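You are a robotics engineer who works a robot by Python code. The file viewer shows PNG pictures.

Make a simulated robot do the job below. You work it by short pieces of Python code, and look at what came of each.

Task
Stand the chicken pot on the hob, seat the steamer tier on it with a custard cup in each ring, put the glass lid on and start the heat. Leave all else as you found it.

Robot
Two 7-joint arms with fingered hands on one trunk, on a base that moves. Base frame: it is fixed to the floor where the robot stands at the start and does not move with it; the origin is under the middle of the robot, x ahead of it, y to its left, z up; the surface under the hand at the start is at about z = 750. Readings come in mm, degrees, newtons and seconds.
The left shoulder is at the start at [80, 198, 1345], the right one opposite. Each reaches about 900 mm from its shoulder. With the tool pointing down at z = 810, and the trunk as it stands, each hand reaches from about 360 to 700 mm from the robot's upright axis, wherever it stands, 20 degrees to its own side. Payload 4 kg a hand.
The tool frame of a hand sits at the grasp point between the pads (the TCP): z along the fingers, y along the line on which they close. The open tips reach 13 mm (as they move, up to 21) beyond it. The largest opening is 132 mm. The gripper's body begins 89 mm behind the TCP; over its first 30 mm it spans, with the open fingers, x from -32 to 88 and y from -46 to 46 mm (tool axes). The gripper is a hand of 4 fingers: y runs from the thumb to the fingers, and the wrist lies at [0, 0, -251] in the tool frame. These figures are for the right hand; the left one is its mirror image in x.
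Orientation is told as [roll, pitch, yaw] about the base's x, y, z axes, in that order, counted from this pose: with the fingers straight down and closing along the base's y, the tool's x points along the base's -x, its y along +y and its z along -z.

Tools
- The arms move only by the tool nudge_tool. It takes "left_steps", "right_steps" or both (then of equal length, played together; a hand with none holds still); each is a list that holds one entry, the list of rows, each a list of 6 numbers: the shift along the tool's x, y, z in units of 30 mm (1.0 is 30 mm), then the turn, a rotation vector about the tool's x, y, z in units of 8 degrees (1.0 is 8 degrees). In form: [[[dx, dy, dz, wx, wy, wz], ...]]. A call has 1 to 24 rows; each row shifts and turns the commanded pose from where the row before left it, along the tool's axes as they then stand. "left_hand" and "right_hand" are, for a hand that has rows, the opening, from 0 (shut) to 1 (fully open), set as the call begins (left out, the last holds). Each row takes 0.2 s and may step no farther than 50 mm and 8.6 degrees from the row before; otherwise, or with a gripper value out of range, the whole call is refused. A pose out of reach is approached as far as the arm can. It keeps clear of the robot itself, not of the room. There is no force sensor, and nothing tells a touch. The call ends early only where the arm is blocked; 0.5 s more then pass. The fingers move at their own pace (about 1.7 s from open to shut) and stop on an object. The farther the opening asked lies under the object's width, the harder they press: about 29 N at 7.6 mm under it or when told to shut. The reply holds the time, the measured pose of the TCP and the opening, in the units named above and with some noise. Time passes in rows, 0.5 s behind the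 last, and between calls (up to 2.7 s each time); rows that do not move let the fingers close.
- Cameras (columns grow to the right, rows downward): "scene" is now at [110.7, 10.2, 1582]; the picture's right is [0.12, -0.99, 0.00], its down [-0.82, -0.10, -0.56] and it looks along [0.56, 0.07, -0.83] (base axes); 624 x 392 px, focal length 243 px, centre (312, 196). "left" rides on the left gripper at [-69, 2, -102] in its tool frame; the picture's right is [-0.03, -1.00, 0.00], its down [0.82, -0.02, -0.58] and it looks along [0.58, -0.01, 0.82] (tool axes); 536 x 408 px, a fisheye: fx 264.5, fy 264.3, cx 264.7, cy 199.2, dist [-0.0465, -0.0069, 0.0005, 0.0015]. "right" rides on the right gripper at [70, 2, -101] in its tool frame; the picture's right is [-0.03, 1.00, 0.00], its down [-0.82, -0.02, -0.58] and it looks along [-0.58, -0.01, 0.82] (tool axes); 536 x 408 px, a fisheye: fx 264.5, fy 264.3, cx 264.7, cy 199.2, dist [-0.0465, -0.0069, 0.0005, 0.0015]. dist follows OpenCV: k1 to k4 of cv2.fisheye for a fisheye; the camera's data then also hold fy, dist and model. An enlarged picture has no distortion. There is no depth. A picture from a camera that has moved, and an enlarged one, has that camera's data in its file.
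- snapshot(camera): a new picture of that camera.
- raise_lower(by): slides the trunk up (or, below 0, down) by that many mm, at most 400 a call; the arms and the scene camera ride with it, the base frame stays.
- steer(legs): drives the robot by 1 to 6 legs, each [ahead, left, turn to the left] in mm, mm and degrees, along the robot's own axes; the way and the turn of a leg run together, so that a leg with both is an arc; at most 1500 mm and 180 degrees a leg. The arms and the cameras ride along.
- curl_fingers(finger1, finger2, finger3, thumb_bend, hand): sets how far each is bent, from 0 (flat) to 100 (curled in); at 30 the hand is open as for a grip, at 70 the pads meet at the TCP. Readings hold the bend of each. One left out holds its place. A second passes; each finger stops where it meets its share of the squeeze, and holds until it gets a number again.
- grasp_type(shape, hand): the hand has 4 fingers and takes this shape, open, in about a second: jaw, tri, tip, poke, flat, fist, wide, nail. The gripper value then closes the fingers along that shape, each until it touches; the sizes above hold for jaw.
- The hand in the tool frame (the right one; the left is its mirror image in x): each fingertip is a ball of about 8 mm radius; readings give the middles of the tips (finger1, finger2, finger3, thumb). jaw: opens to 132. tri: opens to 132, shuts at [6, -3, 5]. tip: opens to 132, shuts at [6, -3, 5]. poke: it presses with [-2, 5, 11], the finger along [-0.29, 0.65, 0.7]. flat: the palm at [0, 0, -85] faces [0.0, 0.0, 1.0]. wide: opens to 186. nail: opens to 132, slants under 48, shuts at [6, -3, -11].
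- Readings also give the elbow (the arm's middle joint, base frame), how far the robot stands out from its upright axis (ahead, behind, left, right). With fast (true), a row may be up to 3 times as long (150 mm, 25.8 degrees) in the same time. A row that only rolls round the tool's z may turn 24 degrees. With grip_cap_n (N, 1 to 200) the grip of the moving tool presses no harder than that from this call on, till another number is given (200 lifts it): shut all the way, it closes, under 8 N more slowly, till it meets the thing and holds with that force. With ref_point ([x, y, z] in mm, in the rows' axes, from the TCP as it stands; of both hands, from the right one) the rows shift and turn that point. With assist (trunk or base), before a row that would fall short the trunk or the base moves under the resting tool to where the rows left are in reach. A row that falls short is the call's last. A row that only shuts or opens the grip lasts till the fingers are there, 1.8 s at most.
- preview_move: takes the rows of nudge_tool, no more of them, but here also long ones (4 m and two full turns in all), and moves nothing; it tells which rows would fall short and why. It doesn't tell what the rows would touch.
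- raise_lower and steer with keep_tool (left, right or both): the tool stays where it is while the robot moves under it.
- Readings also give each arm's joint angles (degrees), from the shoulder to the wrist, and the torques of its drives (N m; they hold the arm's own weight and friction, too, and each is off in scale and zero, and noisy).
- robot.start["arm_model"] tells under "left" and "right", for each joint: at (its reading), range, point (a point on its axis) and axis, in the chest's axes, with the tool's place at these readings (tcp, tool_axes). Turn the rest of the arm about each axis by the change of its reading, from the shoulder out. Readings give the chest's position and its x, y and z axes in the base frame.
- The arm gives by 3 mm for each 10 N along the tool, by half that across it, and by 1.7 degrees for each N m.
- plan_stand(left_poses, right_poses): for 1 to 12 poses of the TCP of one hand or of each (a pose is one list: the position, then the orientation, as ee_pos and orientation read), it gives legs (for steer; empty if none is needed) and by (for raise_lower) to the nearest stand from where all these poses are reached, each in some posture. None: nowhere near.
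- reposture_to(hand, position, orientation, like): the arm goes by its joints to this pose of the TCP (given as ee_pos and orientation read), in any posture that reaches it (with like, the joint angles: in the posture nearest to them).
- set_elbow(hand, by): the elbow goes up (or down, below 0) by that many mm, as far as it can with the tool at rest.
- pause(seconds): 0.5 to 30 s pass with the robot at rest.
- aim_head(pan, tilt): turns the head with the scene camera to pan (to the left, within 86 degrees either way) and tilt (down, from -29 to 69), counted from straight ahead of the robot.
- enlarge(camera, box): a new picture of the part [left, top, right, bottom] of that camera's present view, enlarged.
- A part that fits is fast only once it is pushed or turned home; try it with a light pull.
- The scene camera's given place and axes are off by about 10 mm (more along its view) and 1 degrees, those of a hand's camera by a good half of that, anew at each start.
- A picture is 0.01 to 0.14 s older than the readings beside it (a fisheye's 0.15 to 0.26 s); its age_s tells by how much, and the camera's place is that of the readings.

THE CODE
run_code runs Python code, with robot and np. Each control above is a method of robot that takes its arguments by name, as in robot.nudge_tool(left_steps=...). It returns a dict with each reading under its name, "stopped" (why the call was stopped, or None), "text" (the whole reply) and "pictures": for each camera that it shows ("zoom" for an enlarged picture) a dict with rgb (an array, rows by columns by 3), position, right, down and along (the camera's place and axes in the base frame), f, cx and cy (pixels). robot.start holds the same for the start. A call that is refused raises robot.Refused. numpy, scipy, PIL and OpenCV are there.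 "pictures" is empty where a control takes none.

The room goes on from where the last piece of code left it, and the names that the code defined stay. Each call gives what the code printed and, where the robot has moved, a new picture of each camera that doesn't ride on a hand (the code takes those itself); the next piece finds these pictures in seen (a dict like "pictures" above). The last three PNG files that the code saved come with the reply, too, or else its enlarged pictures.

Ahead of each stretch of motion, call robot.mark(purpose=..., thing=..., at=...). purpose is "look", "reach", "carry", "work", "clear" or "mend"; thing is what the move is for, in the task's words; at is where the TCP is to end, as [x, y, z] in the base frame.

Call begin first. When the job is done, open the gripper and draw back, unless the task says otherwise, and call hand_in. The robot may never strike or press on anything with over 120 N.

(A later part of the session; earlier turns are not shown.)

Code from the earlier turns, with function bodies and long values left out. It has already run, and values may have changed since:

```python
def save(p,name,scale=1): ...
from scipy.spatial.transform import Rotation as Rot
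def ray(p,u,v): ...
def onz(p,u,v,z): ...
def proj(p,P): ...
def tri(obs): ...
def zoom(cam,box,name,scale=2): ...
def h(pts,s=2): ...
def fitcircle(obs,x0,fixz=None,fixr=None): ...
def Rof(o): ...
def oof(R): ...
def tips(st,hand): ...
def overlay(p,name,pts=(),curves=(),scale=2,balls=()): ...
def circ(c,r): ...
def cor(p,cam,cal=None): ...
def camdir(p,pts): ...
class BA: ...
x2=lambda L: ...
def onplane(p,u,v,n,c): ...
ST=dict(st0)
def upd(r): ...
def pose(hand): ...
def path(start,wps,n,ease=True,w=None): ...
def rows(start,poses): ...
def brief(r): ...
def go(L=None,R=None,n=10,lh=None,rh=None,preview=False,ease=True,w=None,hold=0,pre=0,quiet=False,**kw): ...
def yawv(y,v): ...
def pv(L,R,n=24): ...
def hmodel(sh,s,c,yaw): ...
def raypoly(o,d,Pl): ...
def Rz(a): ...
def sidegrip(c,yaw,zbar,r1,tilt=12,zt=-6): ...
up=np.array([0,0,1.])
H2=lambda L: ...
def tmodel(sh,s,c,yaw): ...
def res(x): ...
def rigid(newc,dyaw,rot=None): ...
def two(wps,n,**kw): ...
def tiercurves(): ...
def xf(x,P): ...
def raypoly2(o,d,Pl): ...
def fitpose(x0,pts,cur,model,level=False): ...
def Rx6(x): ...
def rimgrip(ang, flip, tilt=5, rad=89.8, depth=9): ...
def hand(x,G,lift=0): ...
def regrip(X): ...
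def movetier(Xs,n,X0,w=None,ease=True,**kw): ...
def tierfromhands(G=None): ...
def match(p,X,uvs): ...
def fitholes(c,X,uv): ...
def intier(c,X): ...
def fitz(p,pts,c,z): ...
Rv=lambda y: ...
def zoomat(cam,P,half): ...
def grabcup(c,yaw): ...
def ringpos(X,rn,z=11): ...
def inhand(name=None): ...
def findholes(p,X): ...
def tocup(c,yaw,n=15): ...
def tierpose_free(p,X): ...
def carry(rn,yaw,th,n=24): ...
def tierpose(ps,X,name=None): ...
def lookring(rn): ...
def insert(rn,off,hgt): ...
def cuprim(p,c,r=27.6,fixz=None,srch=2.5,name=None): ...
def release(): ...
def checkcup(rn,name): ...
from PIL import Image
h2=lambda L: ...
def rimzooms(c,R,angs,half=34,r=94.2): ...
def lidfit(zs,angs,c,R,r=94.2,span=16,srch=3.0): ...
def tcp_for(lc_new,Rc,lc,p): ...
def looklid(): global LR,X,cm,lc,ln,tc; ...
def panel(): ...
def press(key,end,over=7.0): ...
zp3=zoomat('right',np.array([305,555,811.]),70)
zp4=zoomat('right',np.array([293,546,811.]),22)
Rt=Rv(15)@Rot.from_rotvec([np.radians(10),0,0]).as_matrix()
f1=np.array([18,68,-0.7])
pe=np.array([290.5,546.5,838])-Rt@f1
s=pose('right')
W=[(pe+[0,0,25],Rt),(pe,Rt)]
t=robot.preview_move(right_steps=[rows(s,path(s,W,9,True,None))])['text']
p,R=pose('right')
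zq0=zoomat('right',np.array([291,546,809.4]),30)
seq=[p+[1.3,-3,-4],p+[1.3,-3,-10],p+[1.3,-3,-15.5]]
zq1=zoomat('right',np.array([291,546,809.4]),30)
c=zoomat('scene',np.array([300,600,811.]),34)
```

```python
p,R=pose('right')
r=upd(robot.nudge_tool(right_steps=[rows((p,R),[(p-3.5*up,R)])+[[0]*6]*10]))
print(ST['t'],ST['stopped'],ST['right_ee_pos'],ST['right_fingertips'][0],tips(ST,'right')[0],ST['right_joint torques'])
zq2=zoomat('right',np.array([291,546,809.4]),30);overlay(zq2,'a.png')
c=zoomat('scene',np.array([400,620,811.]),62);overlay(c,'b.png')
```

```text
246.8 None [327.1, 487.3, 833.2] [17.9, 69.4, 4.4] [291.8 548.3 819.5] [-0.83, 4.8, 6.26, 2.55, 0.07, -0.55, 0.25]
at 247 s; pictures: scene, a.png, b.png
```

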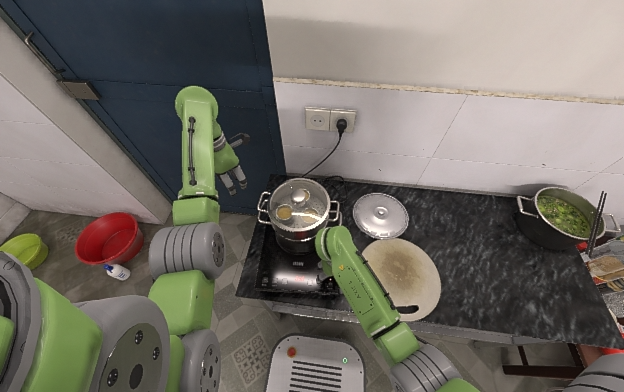

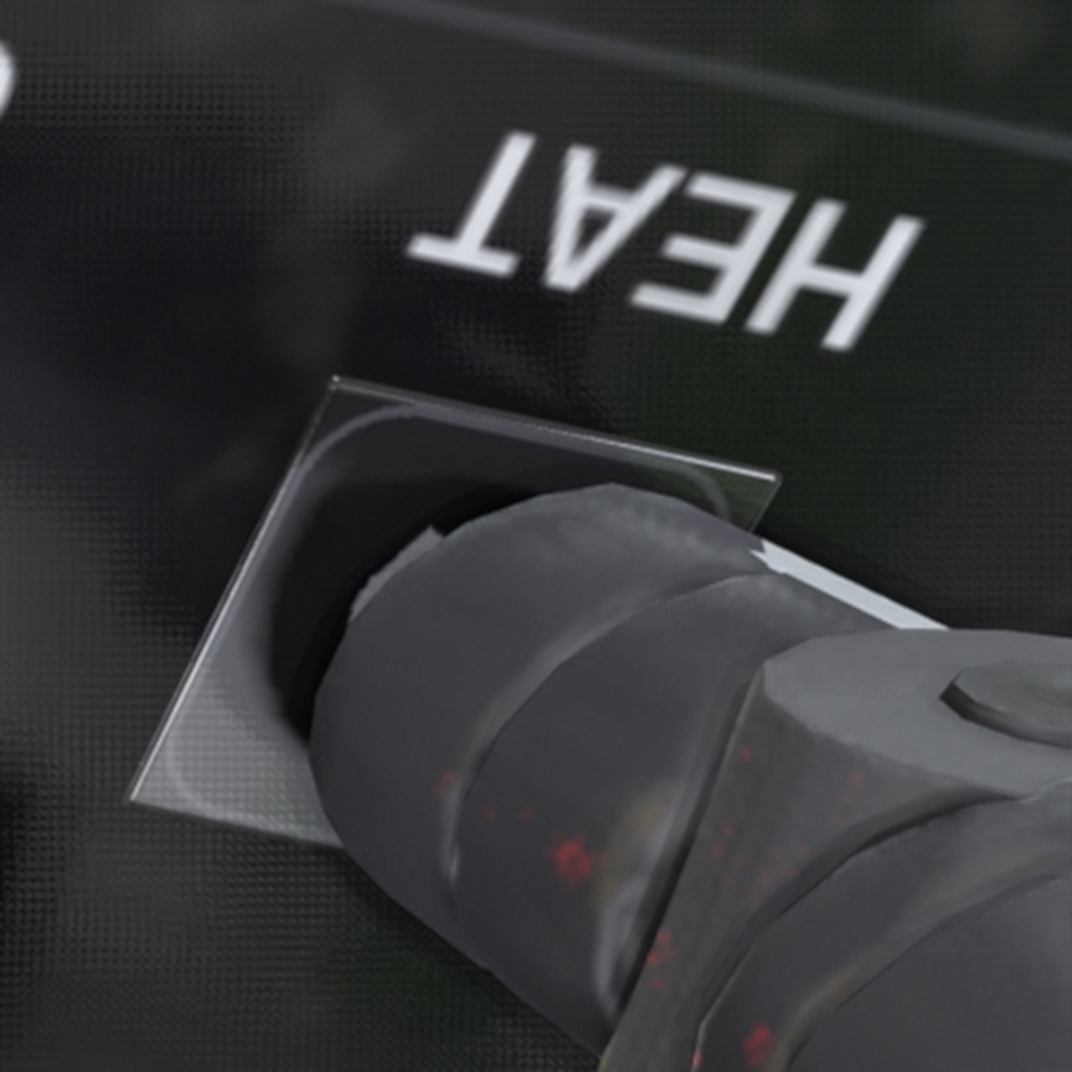

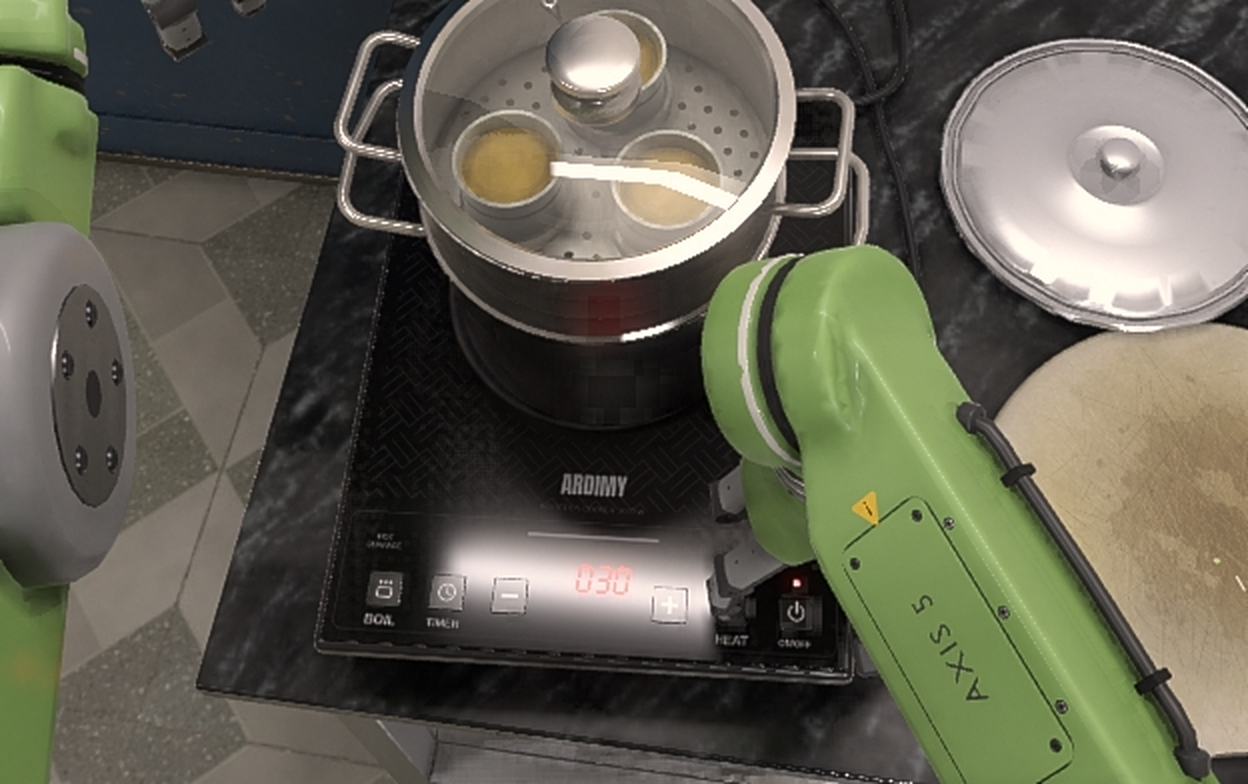

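```python
p,R=pose('right')
robot.mark(purpose='clear',thing='HEAT key of the hob',at=(p+20*up).tolist())
go(R=[(p+20*up,R)],n=2,quiet=True)
print(ST['t'],ST['right_ee_pos'],tips(ST,'right')[0])
zq3=zoomat('right',np.array([298,546,809.4]),75);overlay(zq3,'a.png')
c=zoomat('scene',np.array([400,620,811.]),62);overlay(c,'b.png')
c=zoomat('scene',np.array([700,560,950.]),40);overlay(c,'c.png')
```

```text
247.8 [326.0, 488.1, 848.4] [291.3 549.6 832.3]
at 248 s; pictures: scene, a.png, b.png, c.png
```

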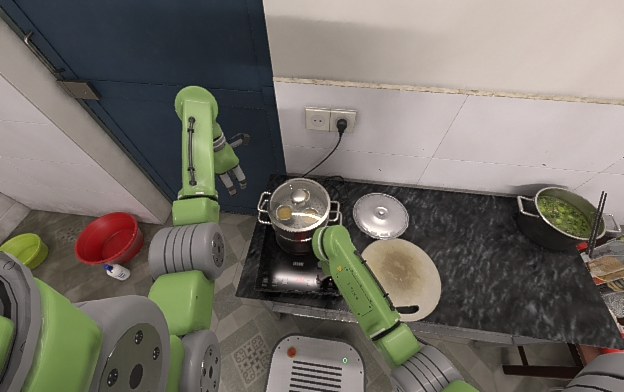

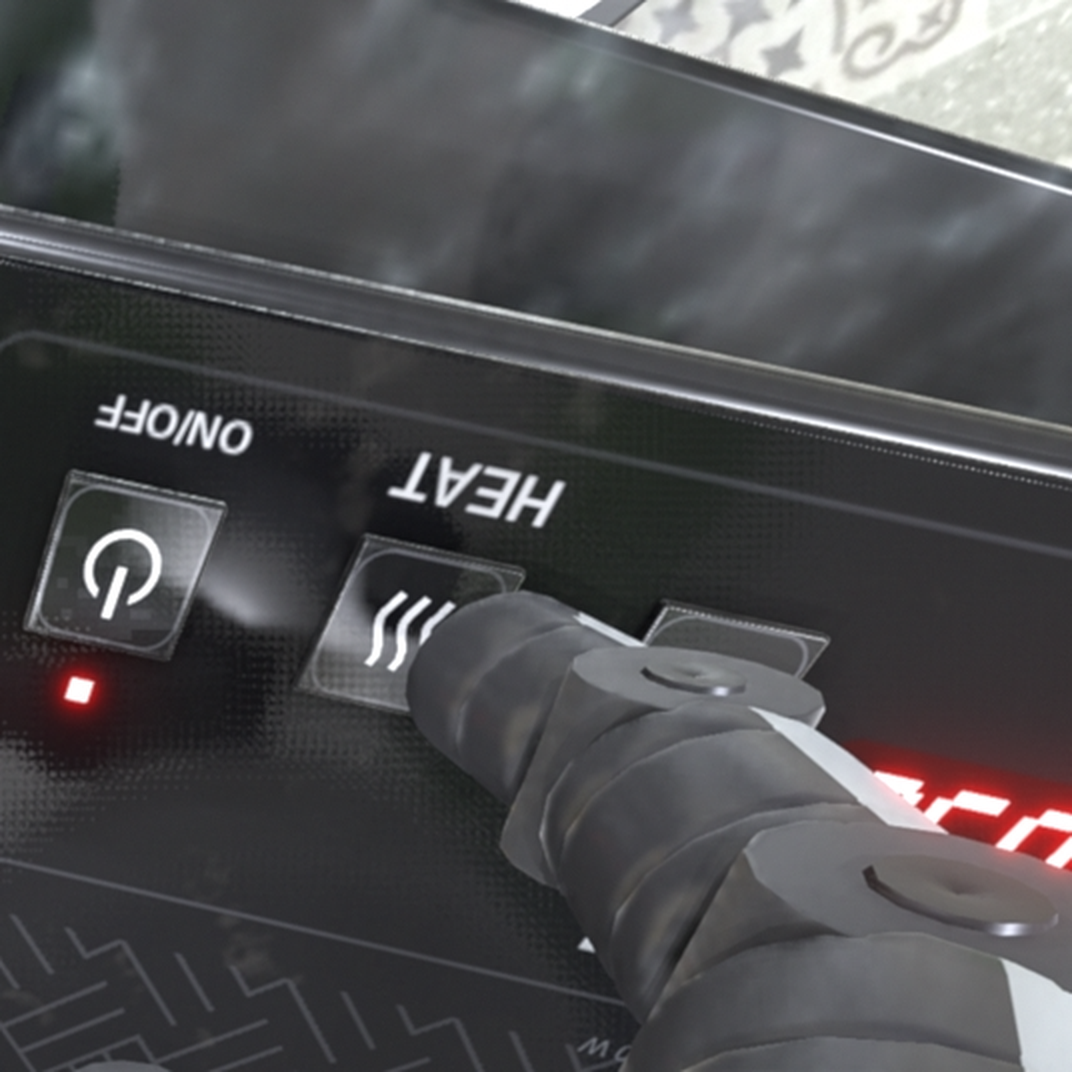

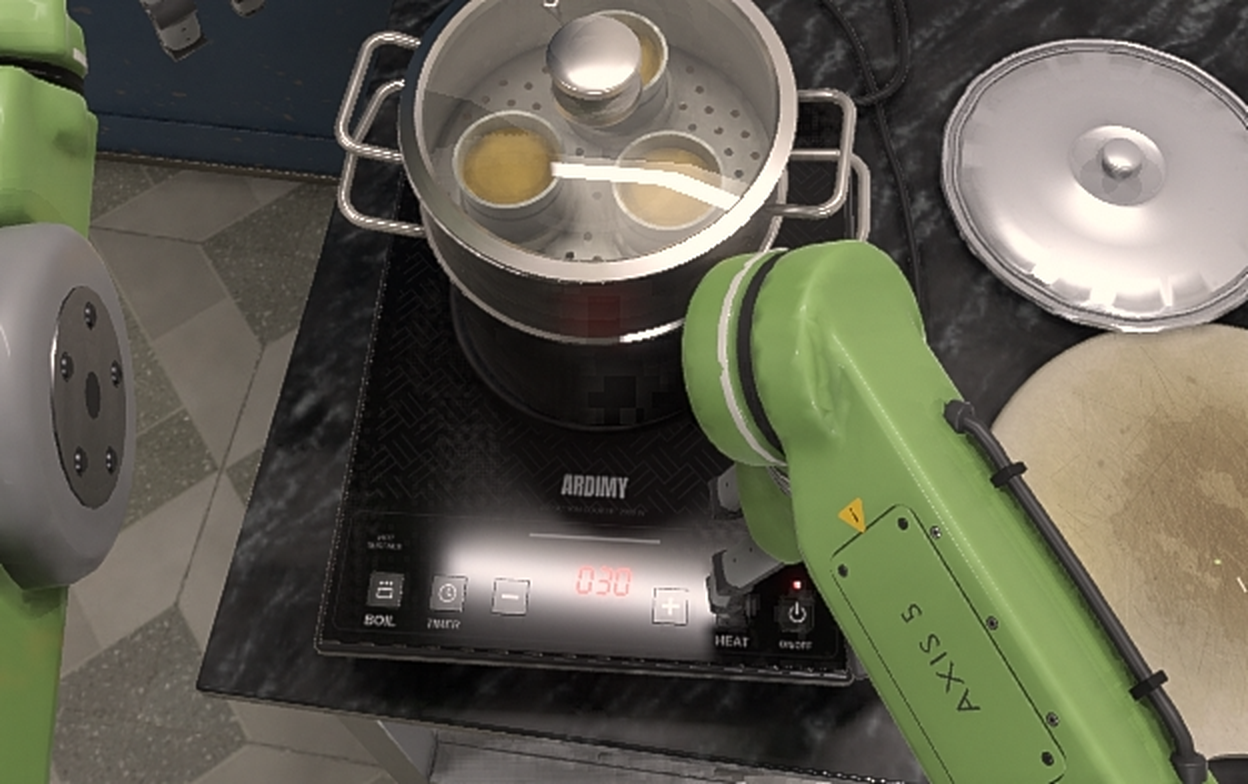

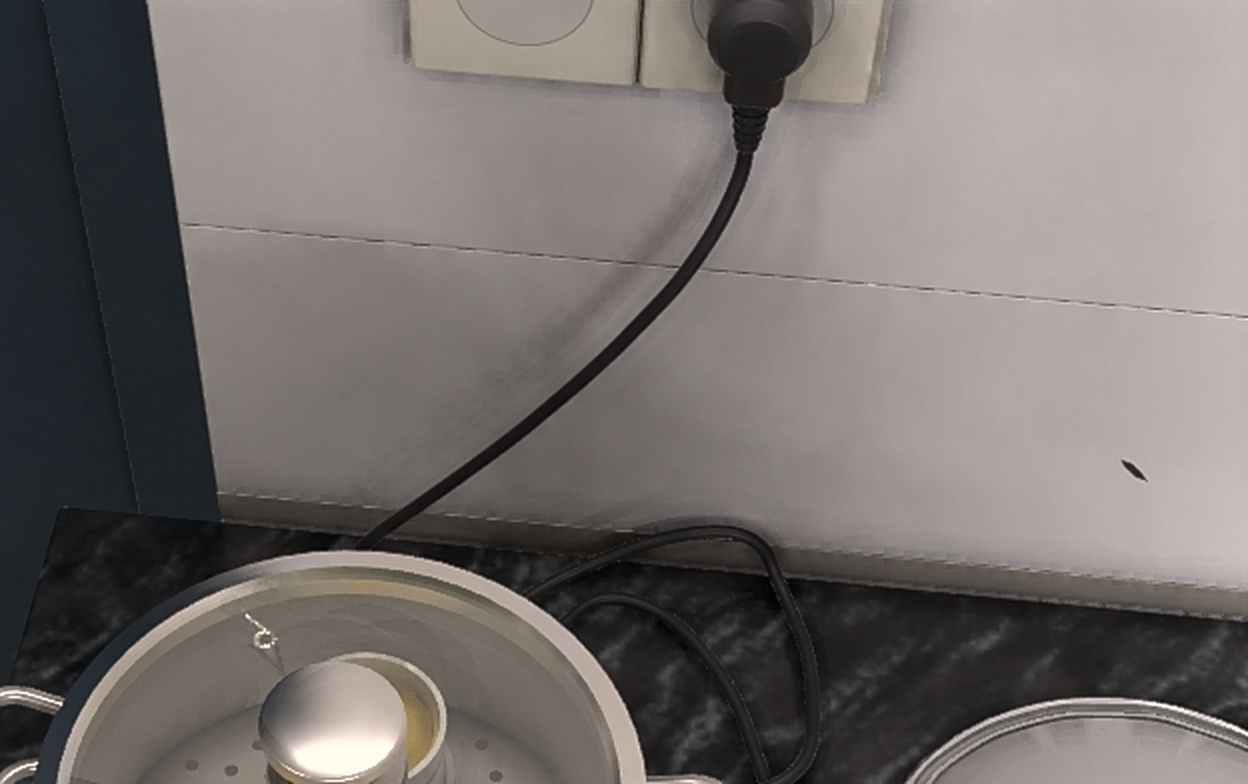

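```python
p,R=pose('right');t1=tips(ST,'right')[0]
d=np.array([292.6,513.0,815.5])-t1
robot.mark(purpose='mend',thing='ON/OFF key of the hob',at=(p+d).tolist())
seq=[p+np.r_[0.45*d[:2],3],p+np.r_[0.95*d[:2],0],p+np.r_[d[:2],-8],p+d]
r=upd(robot.nudge_tool(right_steps=[rows((p,R),[(q,R) for q in seq])]))
print(ST['t'],ST['stopped'],ST['right_ee_pos'],p+d,tips(ST,'right')[0],ST['right_joint torques'])
zo1=zoomat('right',np.array([296,513,809.4]),36);overlay(zo1,'a.png')
c=zoomat('scene',np.array([300,600,811.]),38);overlay(c,'b.png')
```

```text
249.1 None [327.4, 451.2, 836.3] [327.3 451.5 831.6] [292.4 512.8 821. ] [0.06, 5.44, 7.44, 3.84, -0.06, -0.32, 0.01]
at 249 s; pictures: scene, a.png, b.png
```

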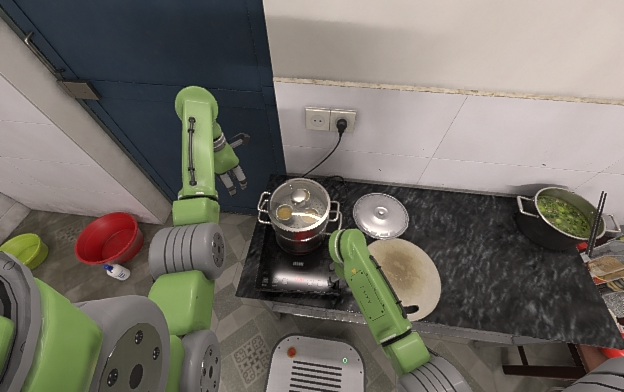

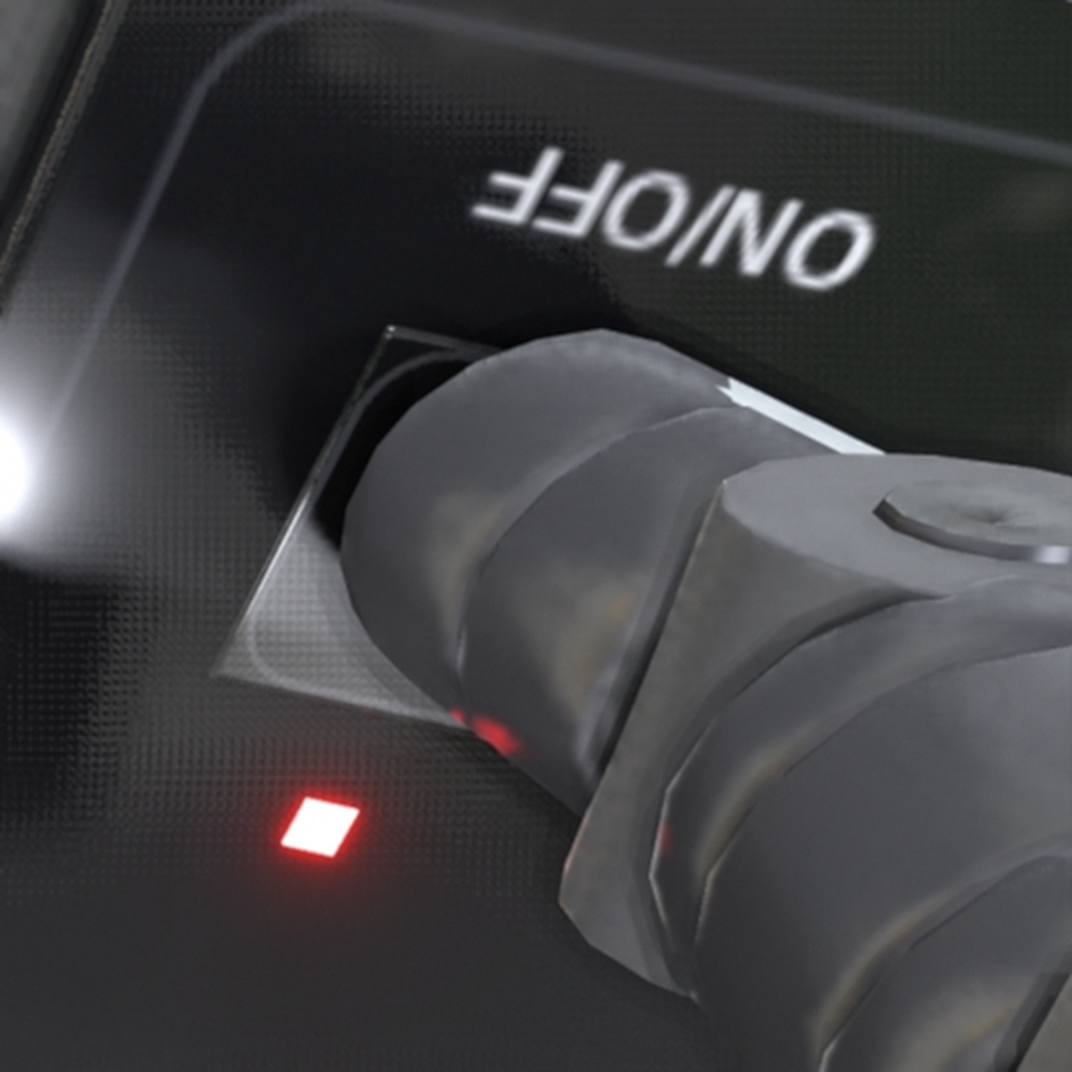

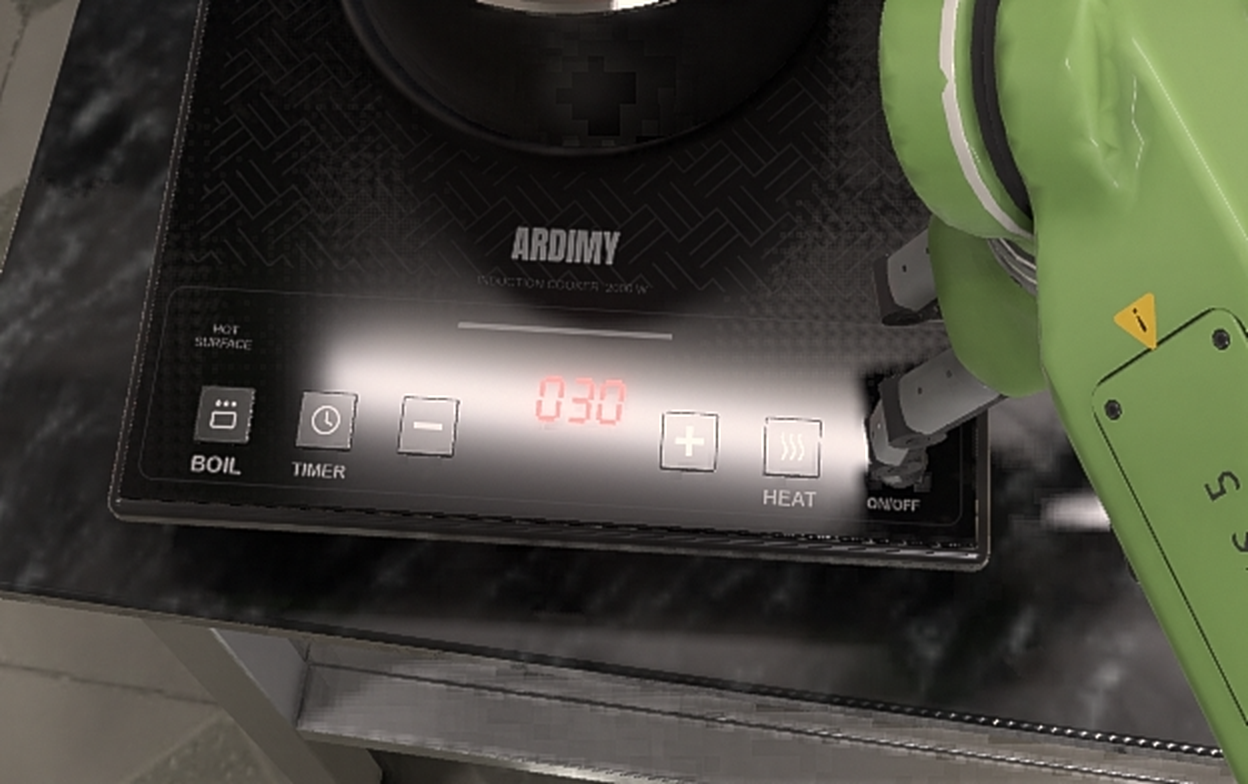

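```python
upd(robot.pause(seconds=3))
c1=zoomat('scene',np.array([300,600,811.]),38)
p,R=pose('right')
go(R=[(p+19*up,R)],n=2,quiet=True)
print(ST['t'],ST['right_ee_pos'],tips(ST,'right')[0])
c2=zoomat('scene',np.array([300,600,811.]),38)
M=np.concatenate([c1['rgb'][90:300],c2['rgb'][90:300]],0);Image.fromarray(M).resize((M.shape[1]*2,M.shape[0]*2),Image.LANCZOS).save('a.png')
c=cor(robot.snapshot(camera='right')['pictures']['right'],'right');overlay(c,'b.png')
```

```text
252.9 [327.6, 450.2, 852.9] [292.4 512.3 837. ]
at 253 s; pictures: scene, a.png, b.png
```

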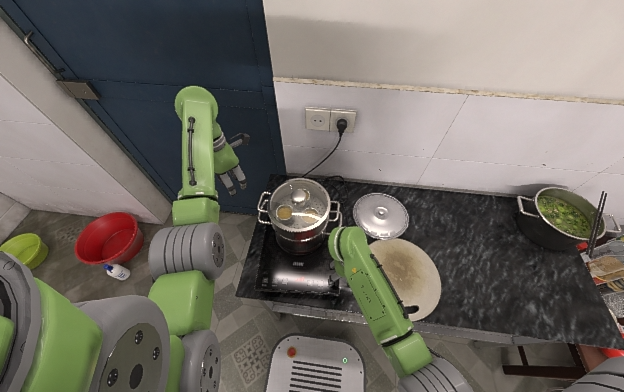

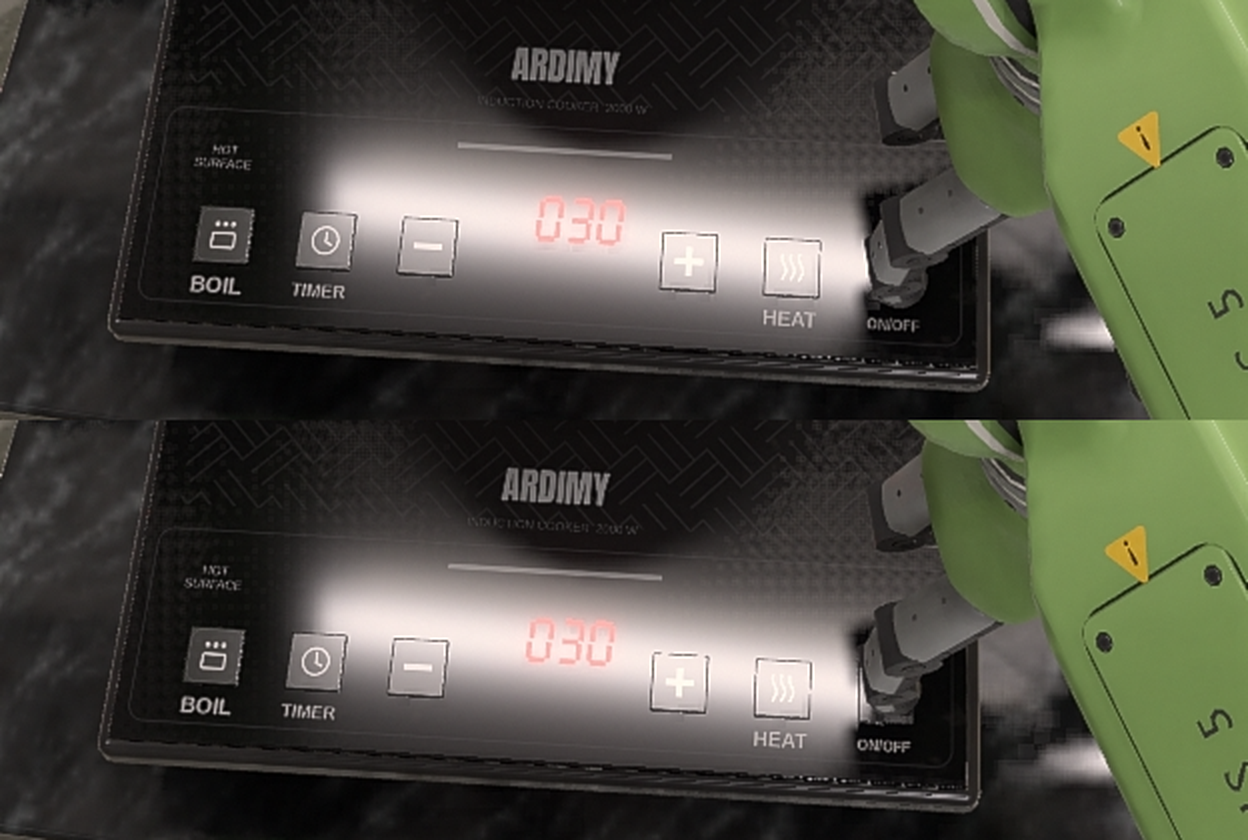

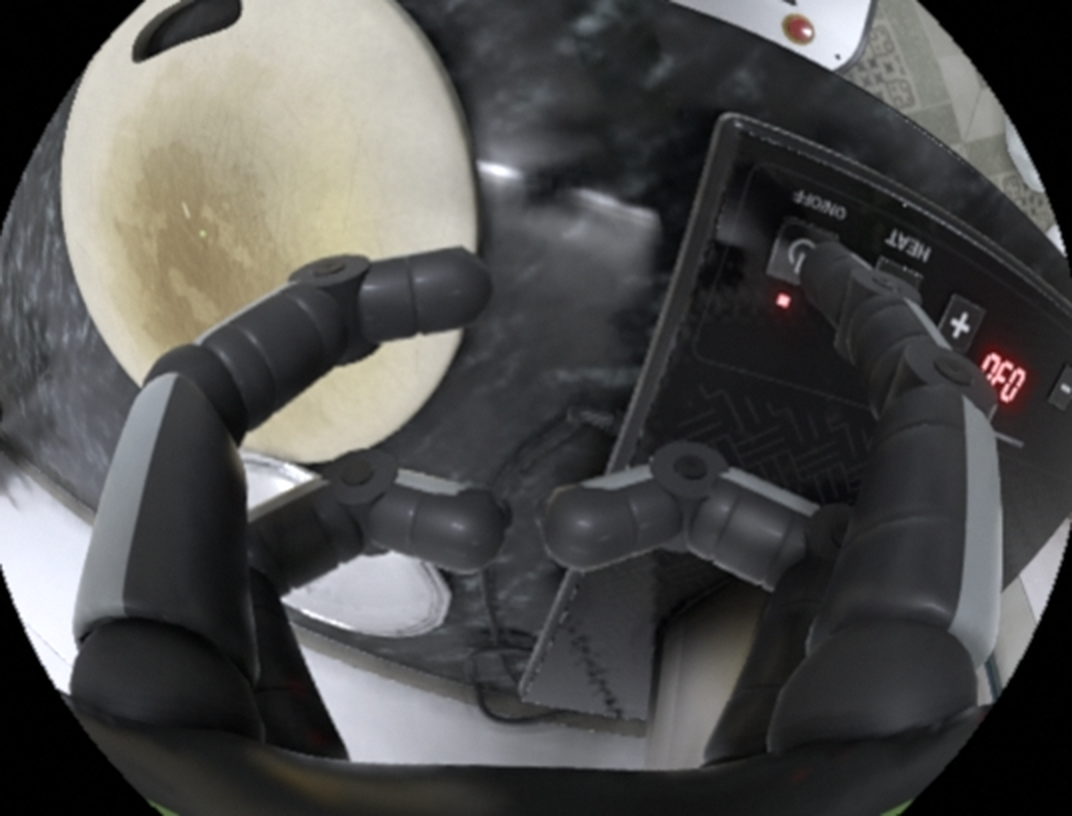

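```python
p,R=pose('right');t1=tips(ST,'right')[0]
d=np.array([291.5,546.5,815.0])-t1
robot.mark(purpose='work',thing='HEAT key of the hob',at=(p+d).tolist())
seq=[p+np.r_[0.45*d[:2],1],p+np.r_[0.95*d[:2],-4],p+np.r_[d[:2],-13],p+d]
r=upd(robot.nudge_tool(right_steps=[rows((p,R),[(q,R) for q in seq])]))
print(ST['t'],ST['stopped'],ST['right_ee_pos'],p+d,tips(ST,'right')[0],ST['right_joint torques'])
zo1=zoomat('right',np.array([291,546,809.4]),32)
p,R=pose('right')
robot.mark(purpose='clear',thing='HEAT key of the hob',at=(p+[0,-30,48]).tolist())
go(R=[(p+[0,-2,20],R),(p+[0,-30,48],R)],n=4,quiet=True);print(ST['t'],ST['right_ee_pos'])
overlay(zo1,'a.png')
c=zoomat('scene',np.array([400,620,811.]),62);overlay(c,'b.png')
c=cor(robot.snapshot(camera='right')['pictures']['right'],'right');overlay(c,'c.png')
```

```text
254.2 None [326.7, 486.4, 834.2] [326.7 484.4 830.9] [291.3 548.8 819.6] [-0.39, 3.82, 6.22, 2.83, 0.01, -0.23, 0.12]
255.5 [326.1, 455.3, 877.6]
at 255 s; pictures: scene, a.png, b.png, c.png
```

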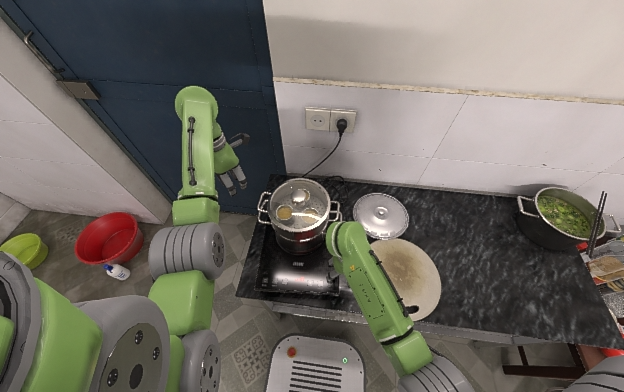

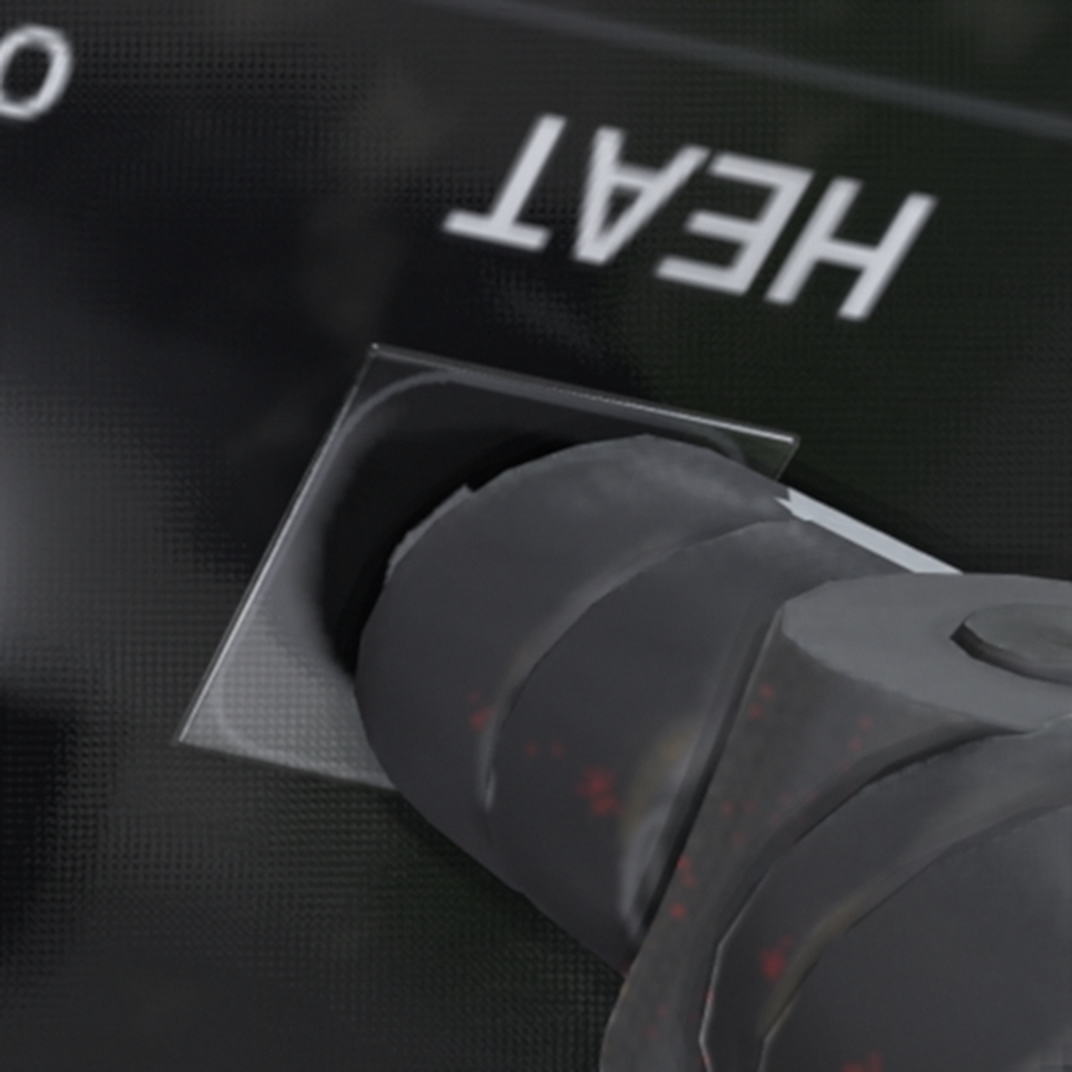

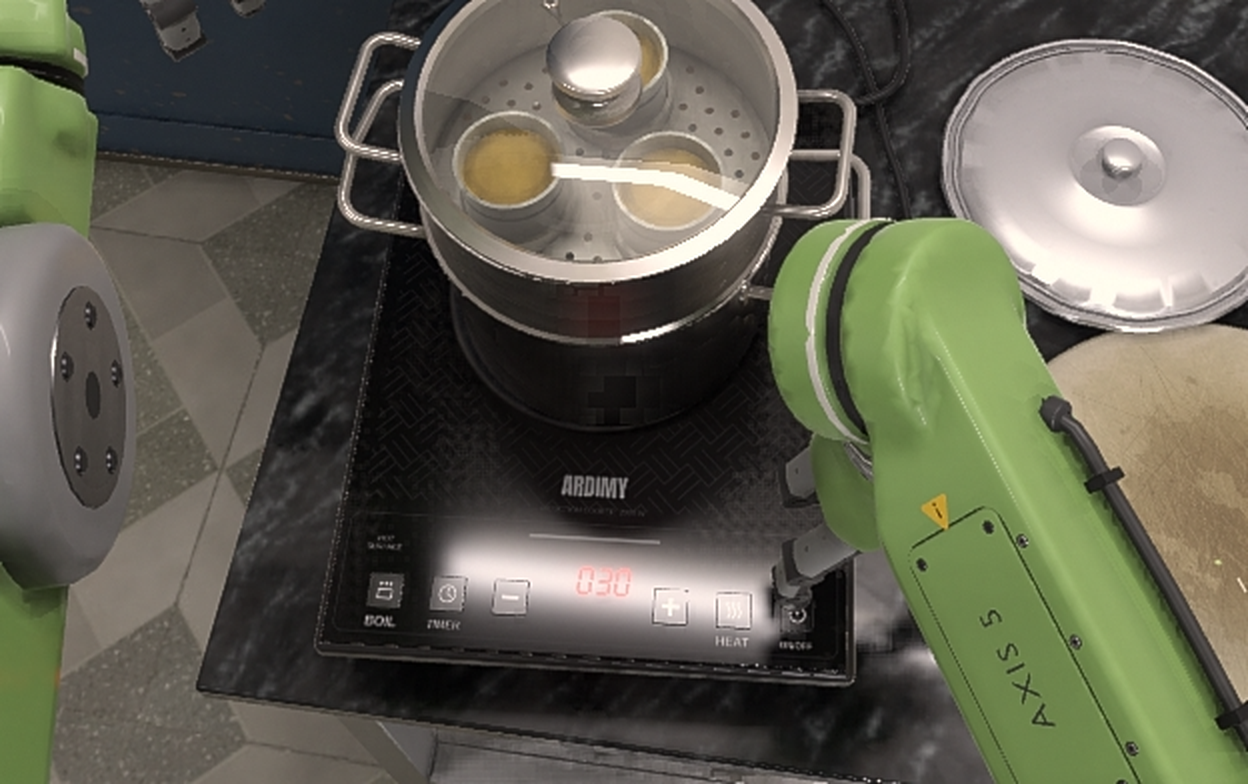

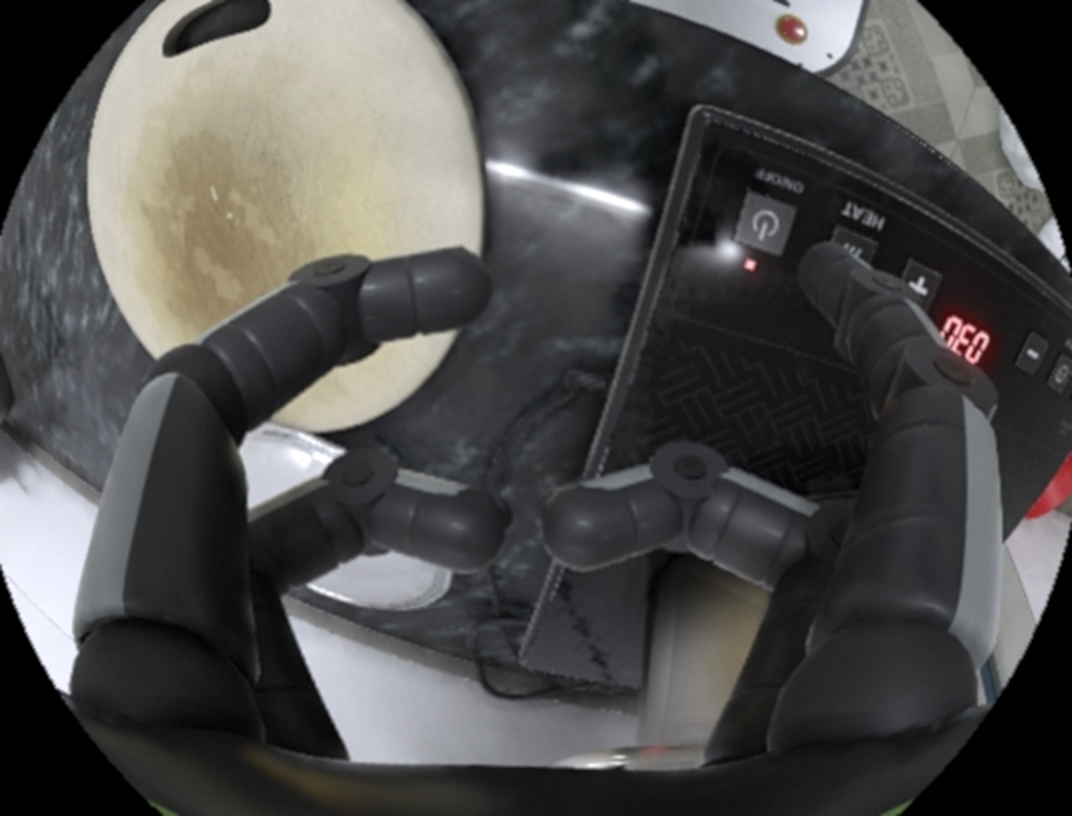

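```python
A=[zoomat('scene',np.array([420,620,880.]),58)]
for i in range(2):
    upd(robot.pause(seconds=30))
upd(robot.pause(seconds=4))
A.append(zoomat('scene',np.array([420,620,880.]),58))
print(ST['t'])
overlay(A[1],'a.png')
c=zoomat('scene',np.array([300,620,811.]),34);overlay(c,'b.png')
Zl=cor(robot.enlarge(camera='left',box=[270,0,500,180])['pictures']['zoom'],'left');overlay(Zl,'c.png')
```

```text
319.5
at 319 s; pictures: scene, a.png, b.png, c.png
```

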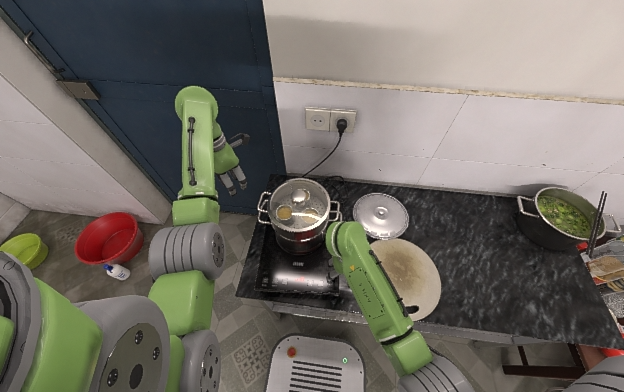

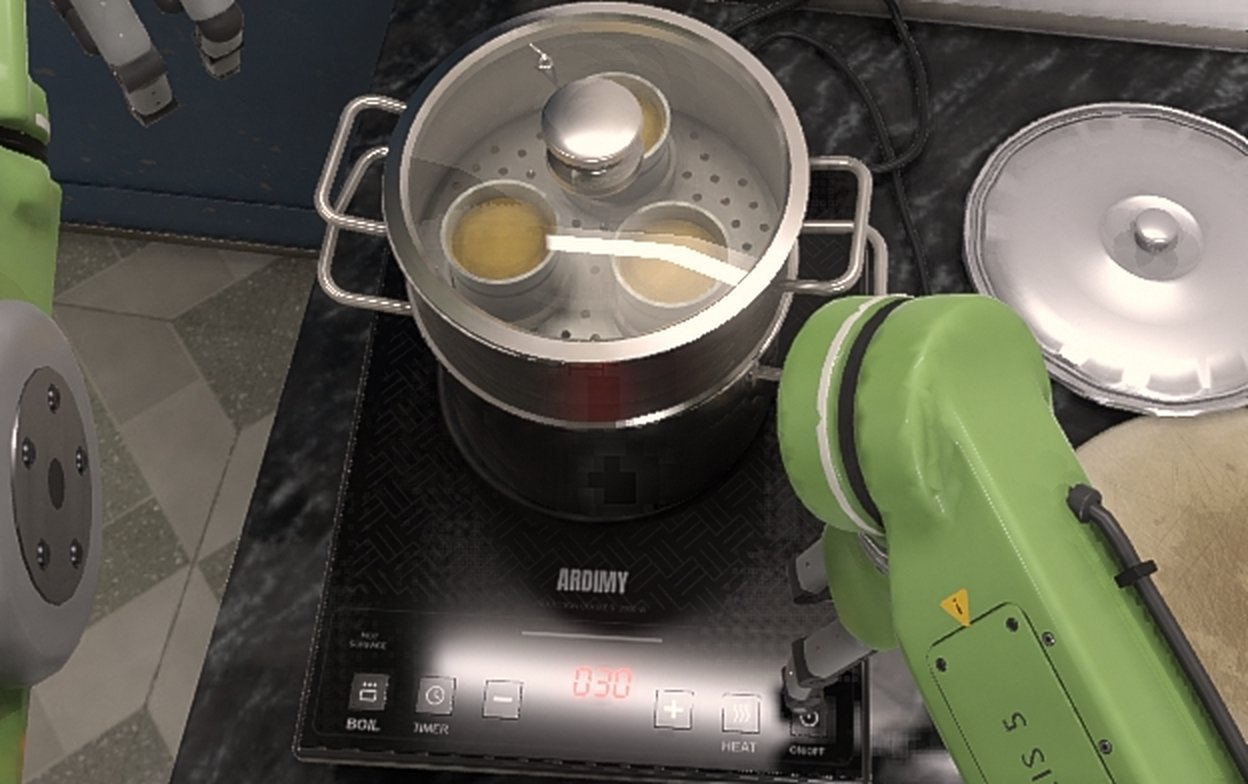

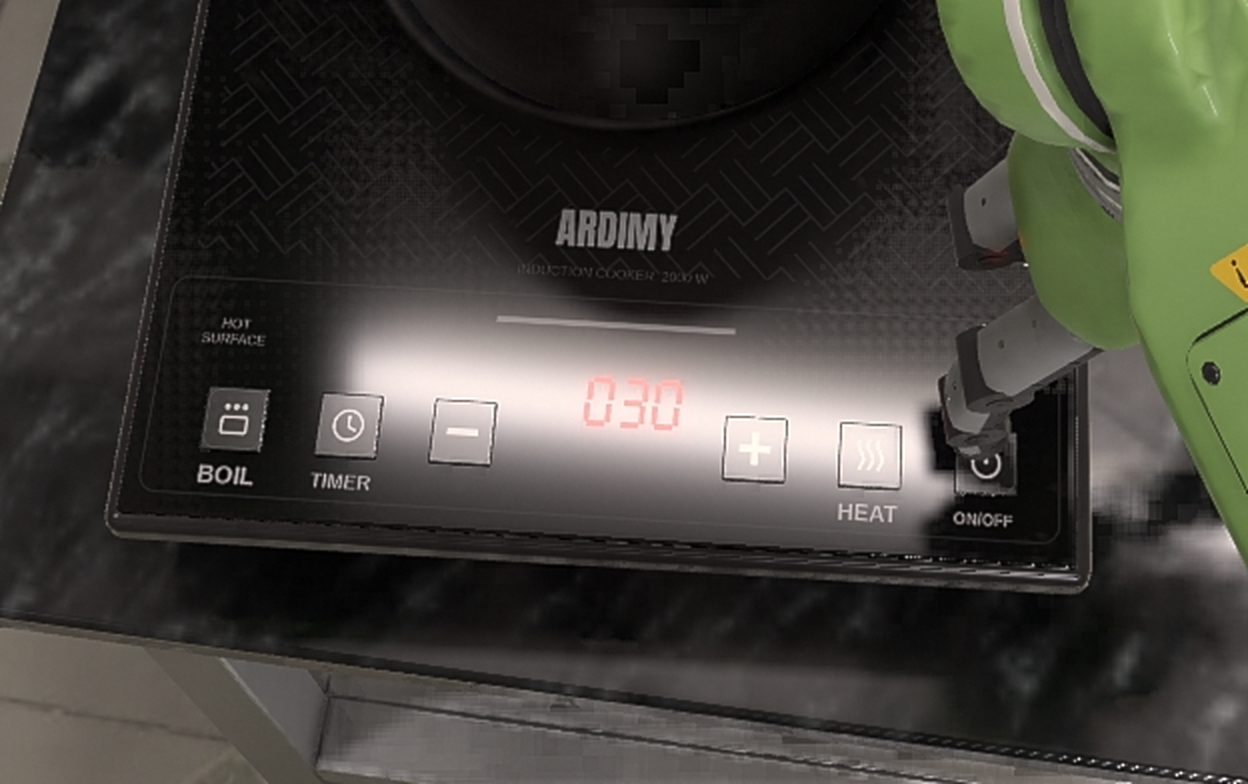

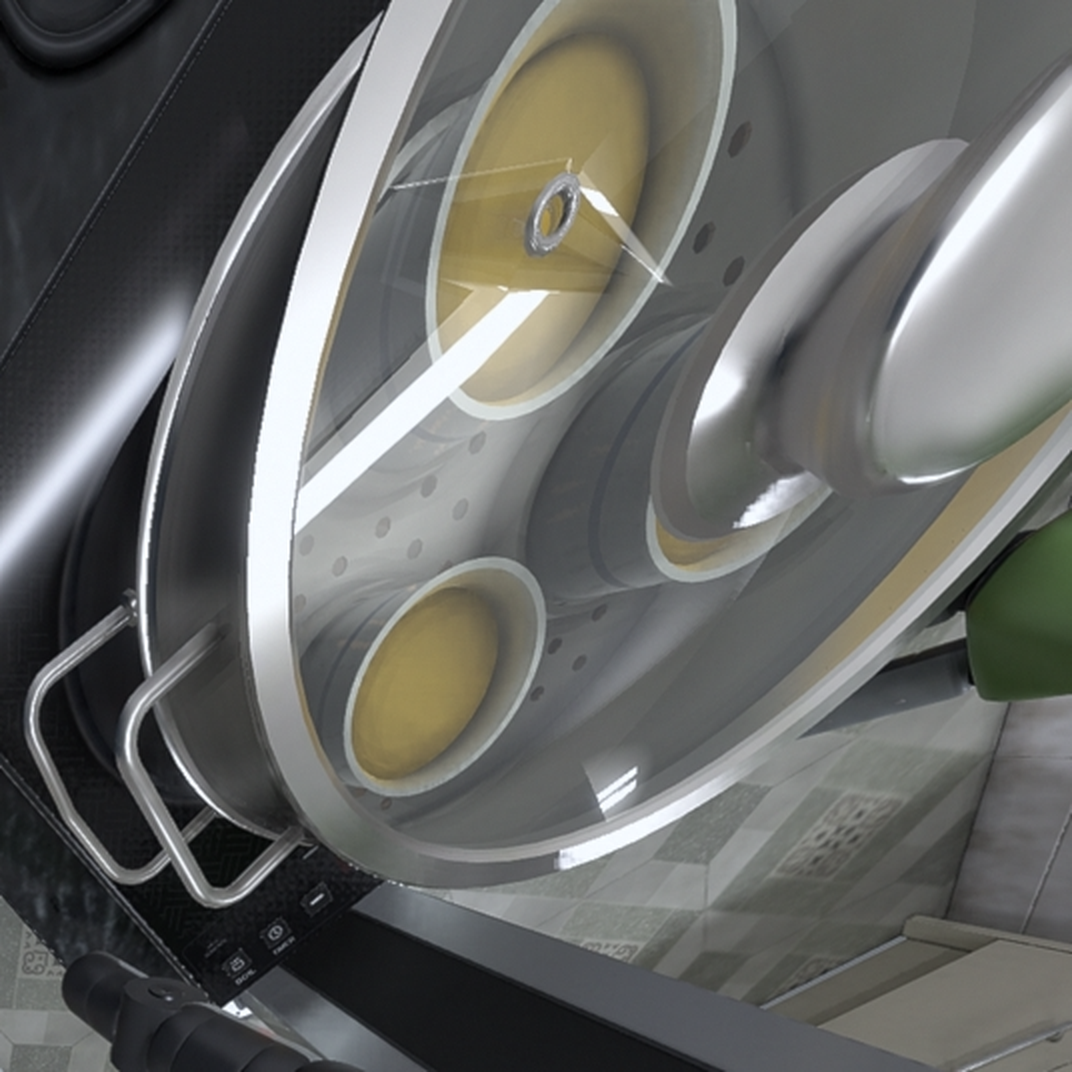

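```python
pl,Rl_=pose('left');p,R=pose('right')
WR=[(np.array([345,370,955.]),Rv(10))];WL=[(pl+[-20,60,0],Rl_)]
t=robot.preview_move(left_steps=[rows((pl,Rl_),path((pl,Rl_),WL,6,True,None))],right_steps=[rows((p,R),path((p,R),WR,6,True,None))])['text'];print(t[:300])
if 'every row' in t:
    robot.mark(purpose='clear',thing='hob',at=[345,370,955])
    upd(robot.grasp_type(shape='jaw',hand='right'))
    r=go(L=WL,R=WR,n=6,lh=1,rh=1)
    c=zoomat('scene',np.array([420,600,880.]),62);overlay(c,'a.png')
    c=zoomat('scene',np.array([550,-250,800.]),90);overlay(c,'b.png')
    c=cor(robot.snapshot(camera='right')['pictures']['right'],'right');overlay(c,'c.png')
```

```text
every row is in reach
left fingertips at the last pose, as now bent (base frame): [[489.0, 895.0, 1057.0], [463.0, 920.0, 1057.0], [430.0, 886.0, 1059.0], [456.0, 861.0, 1060.0]]
right fingertips at the last pose, as now bent (base frame): [[315.0, 437.0, 951.0], [361.0, 384.0, 988.0], [365.0, 362.0
t 322.0 stopped None
left [460.1, 892.4, 1063.5] [-4.4, -0.5, -43.9] gap 132.1 q [23.1, -0.6, 75.6, 33.9, 62.3, -147.8, 83.8] tq [-0.04, 14.33, 12.49, 5.55, 0.0, 0.15, -0.06]
right [344.3, 368.7, 956.1] [0.3, 0.0, 10.0] gap 131.2 q [-7.7, -32.8, 55.2, 86.0, 127.2, 138.9, 34.7] tq [-0.28, 6.39, 10.33, 5.51, -0.06, -0.07, -0.01]
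base [-44.0, 522.4, 0.5] chest [-39.4, 524.7, 1428.1]
["left joints allow a turn about the tool's z of: [270.0, -100.0]", "right joints allow a turn about the tool's z of: [150.0, -220.0]"]
at 322 s; pictures: scene, a.png, b.png, c.png
```

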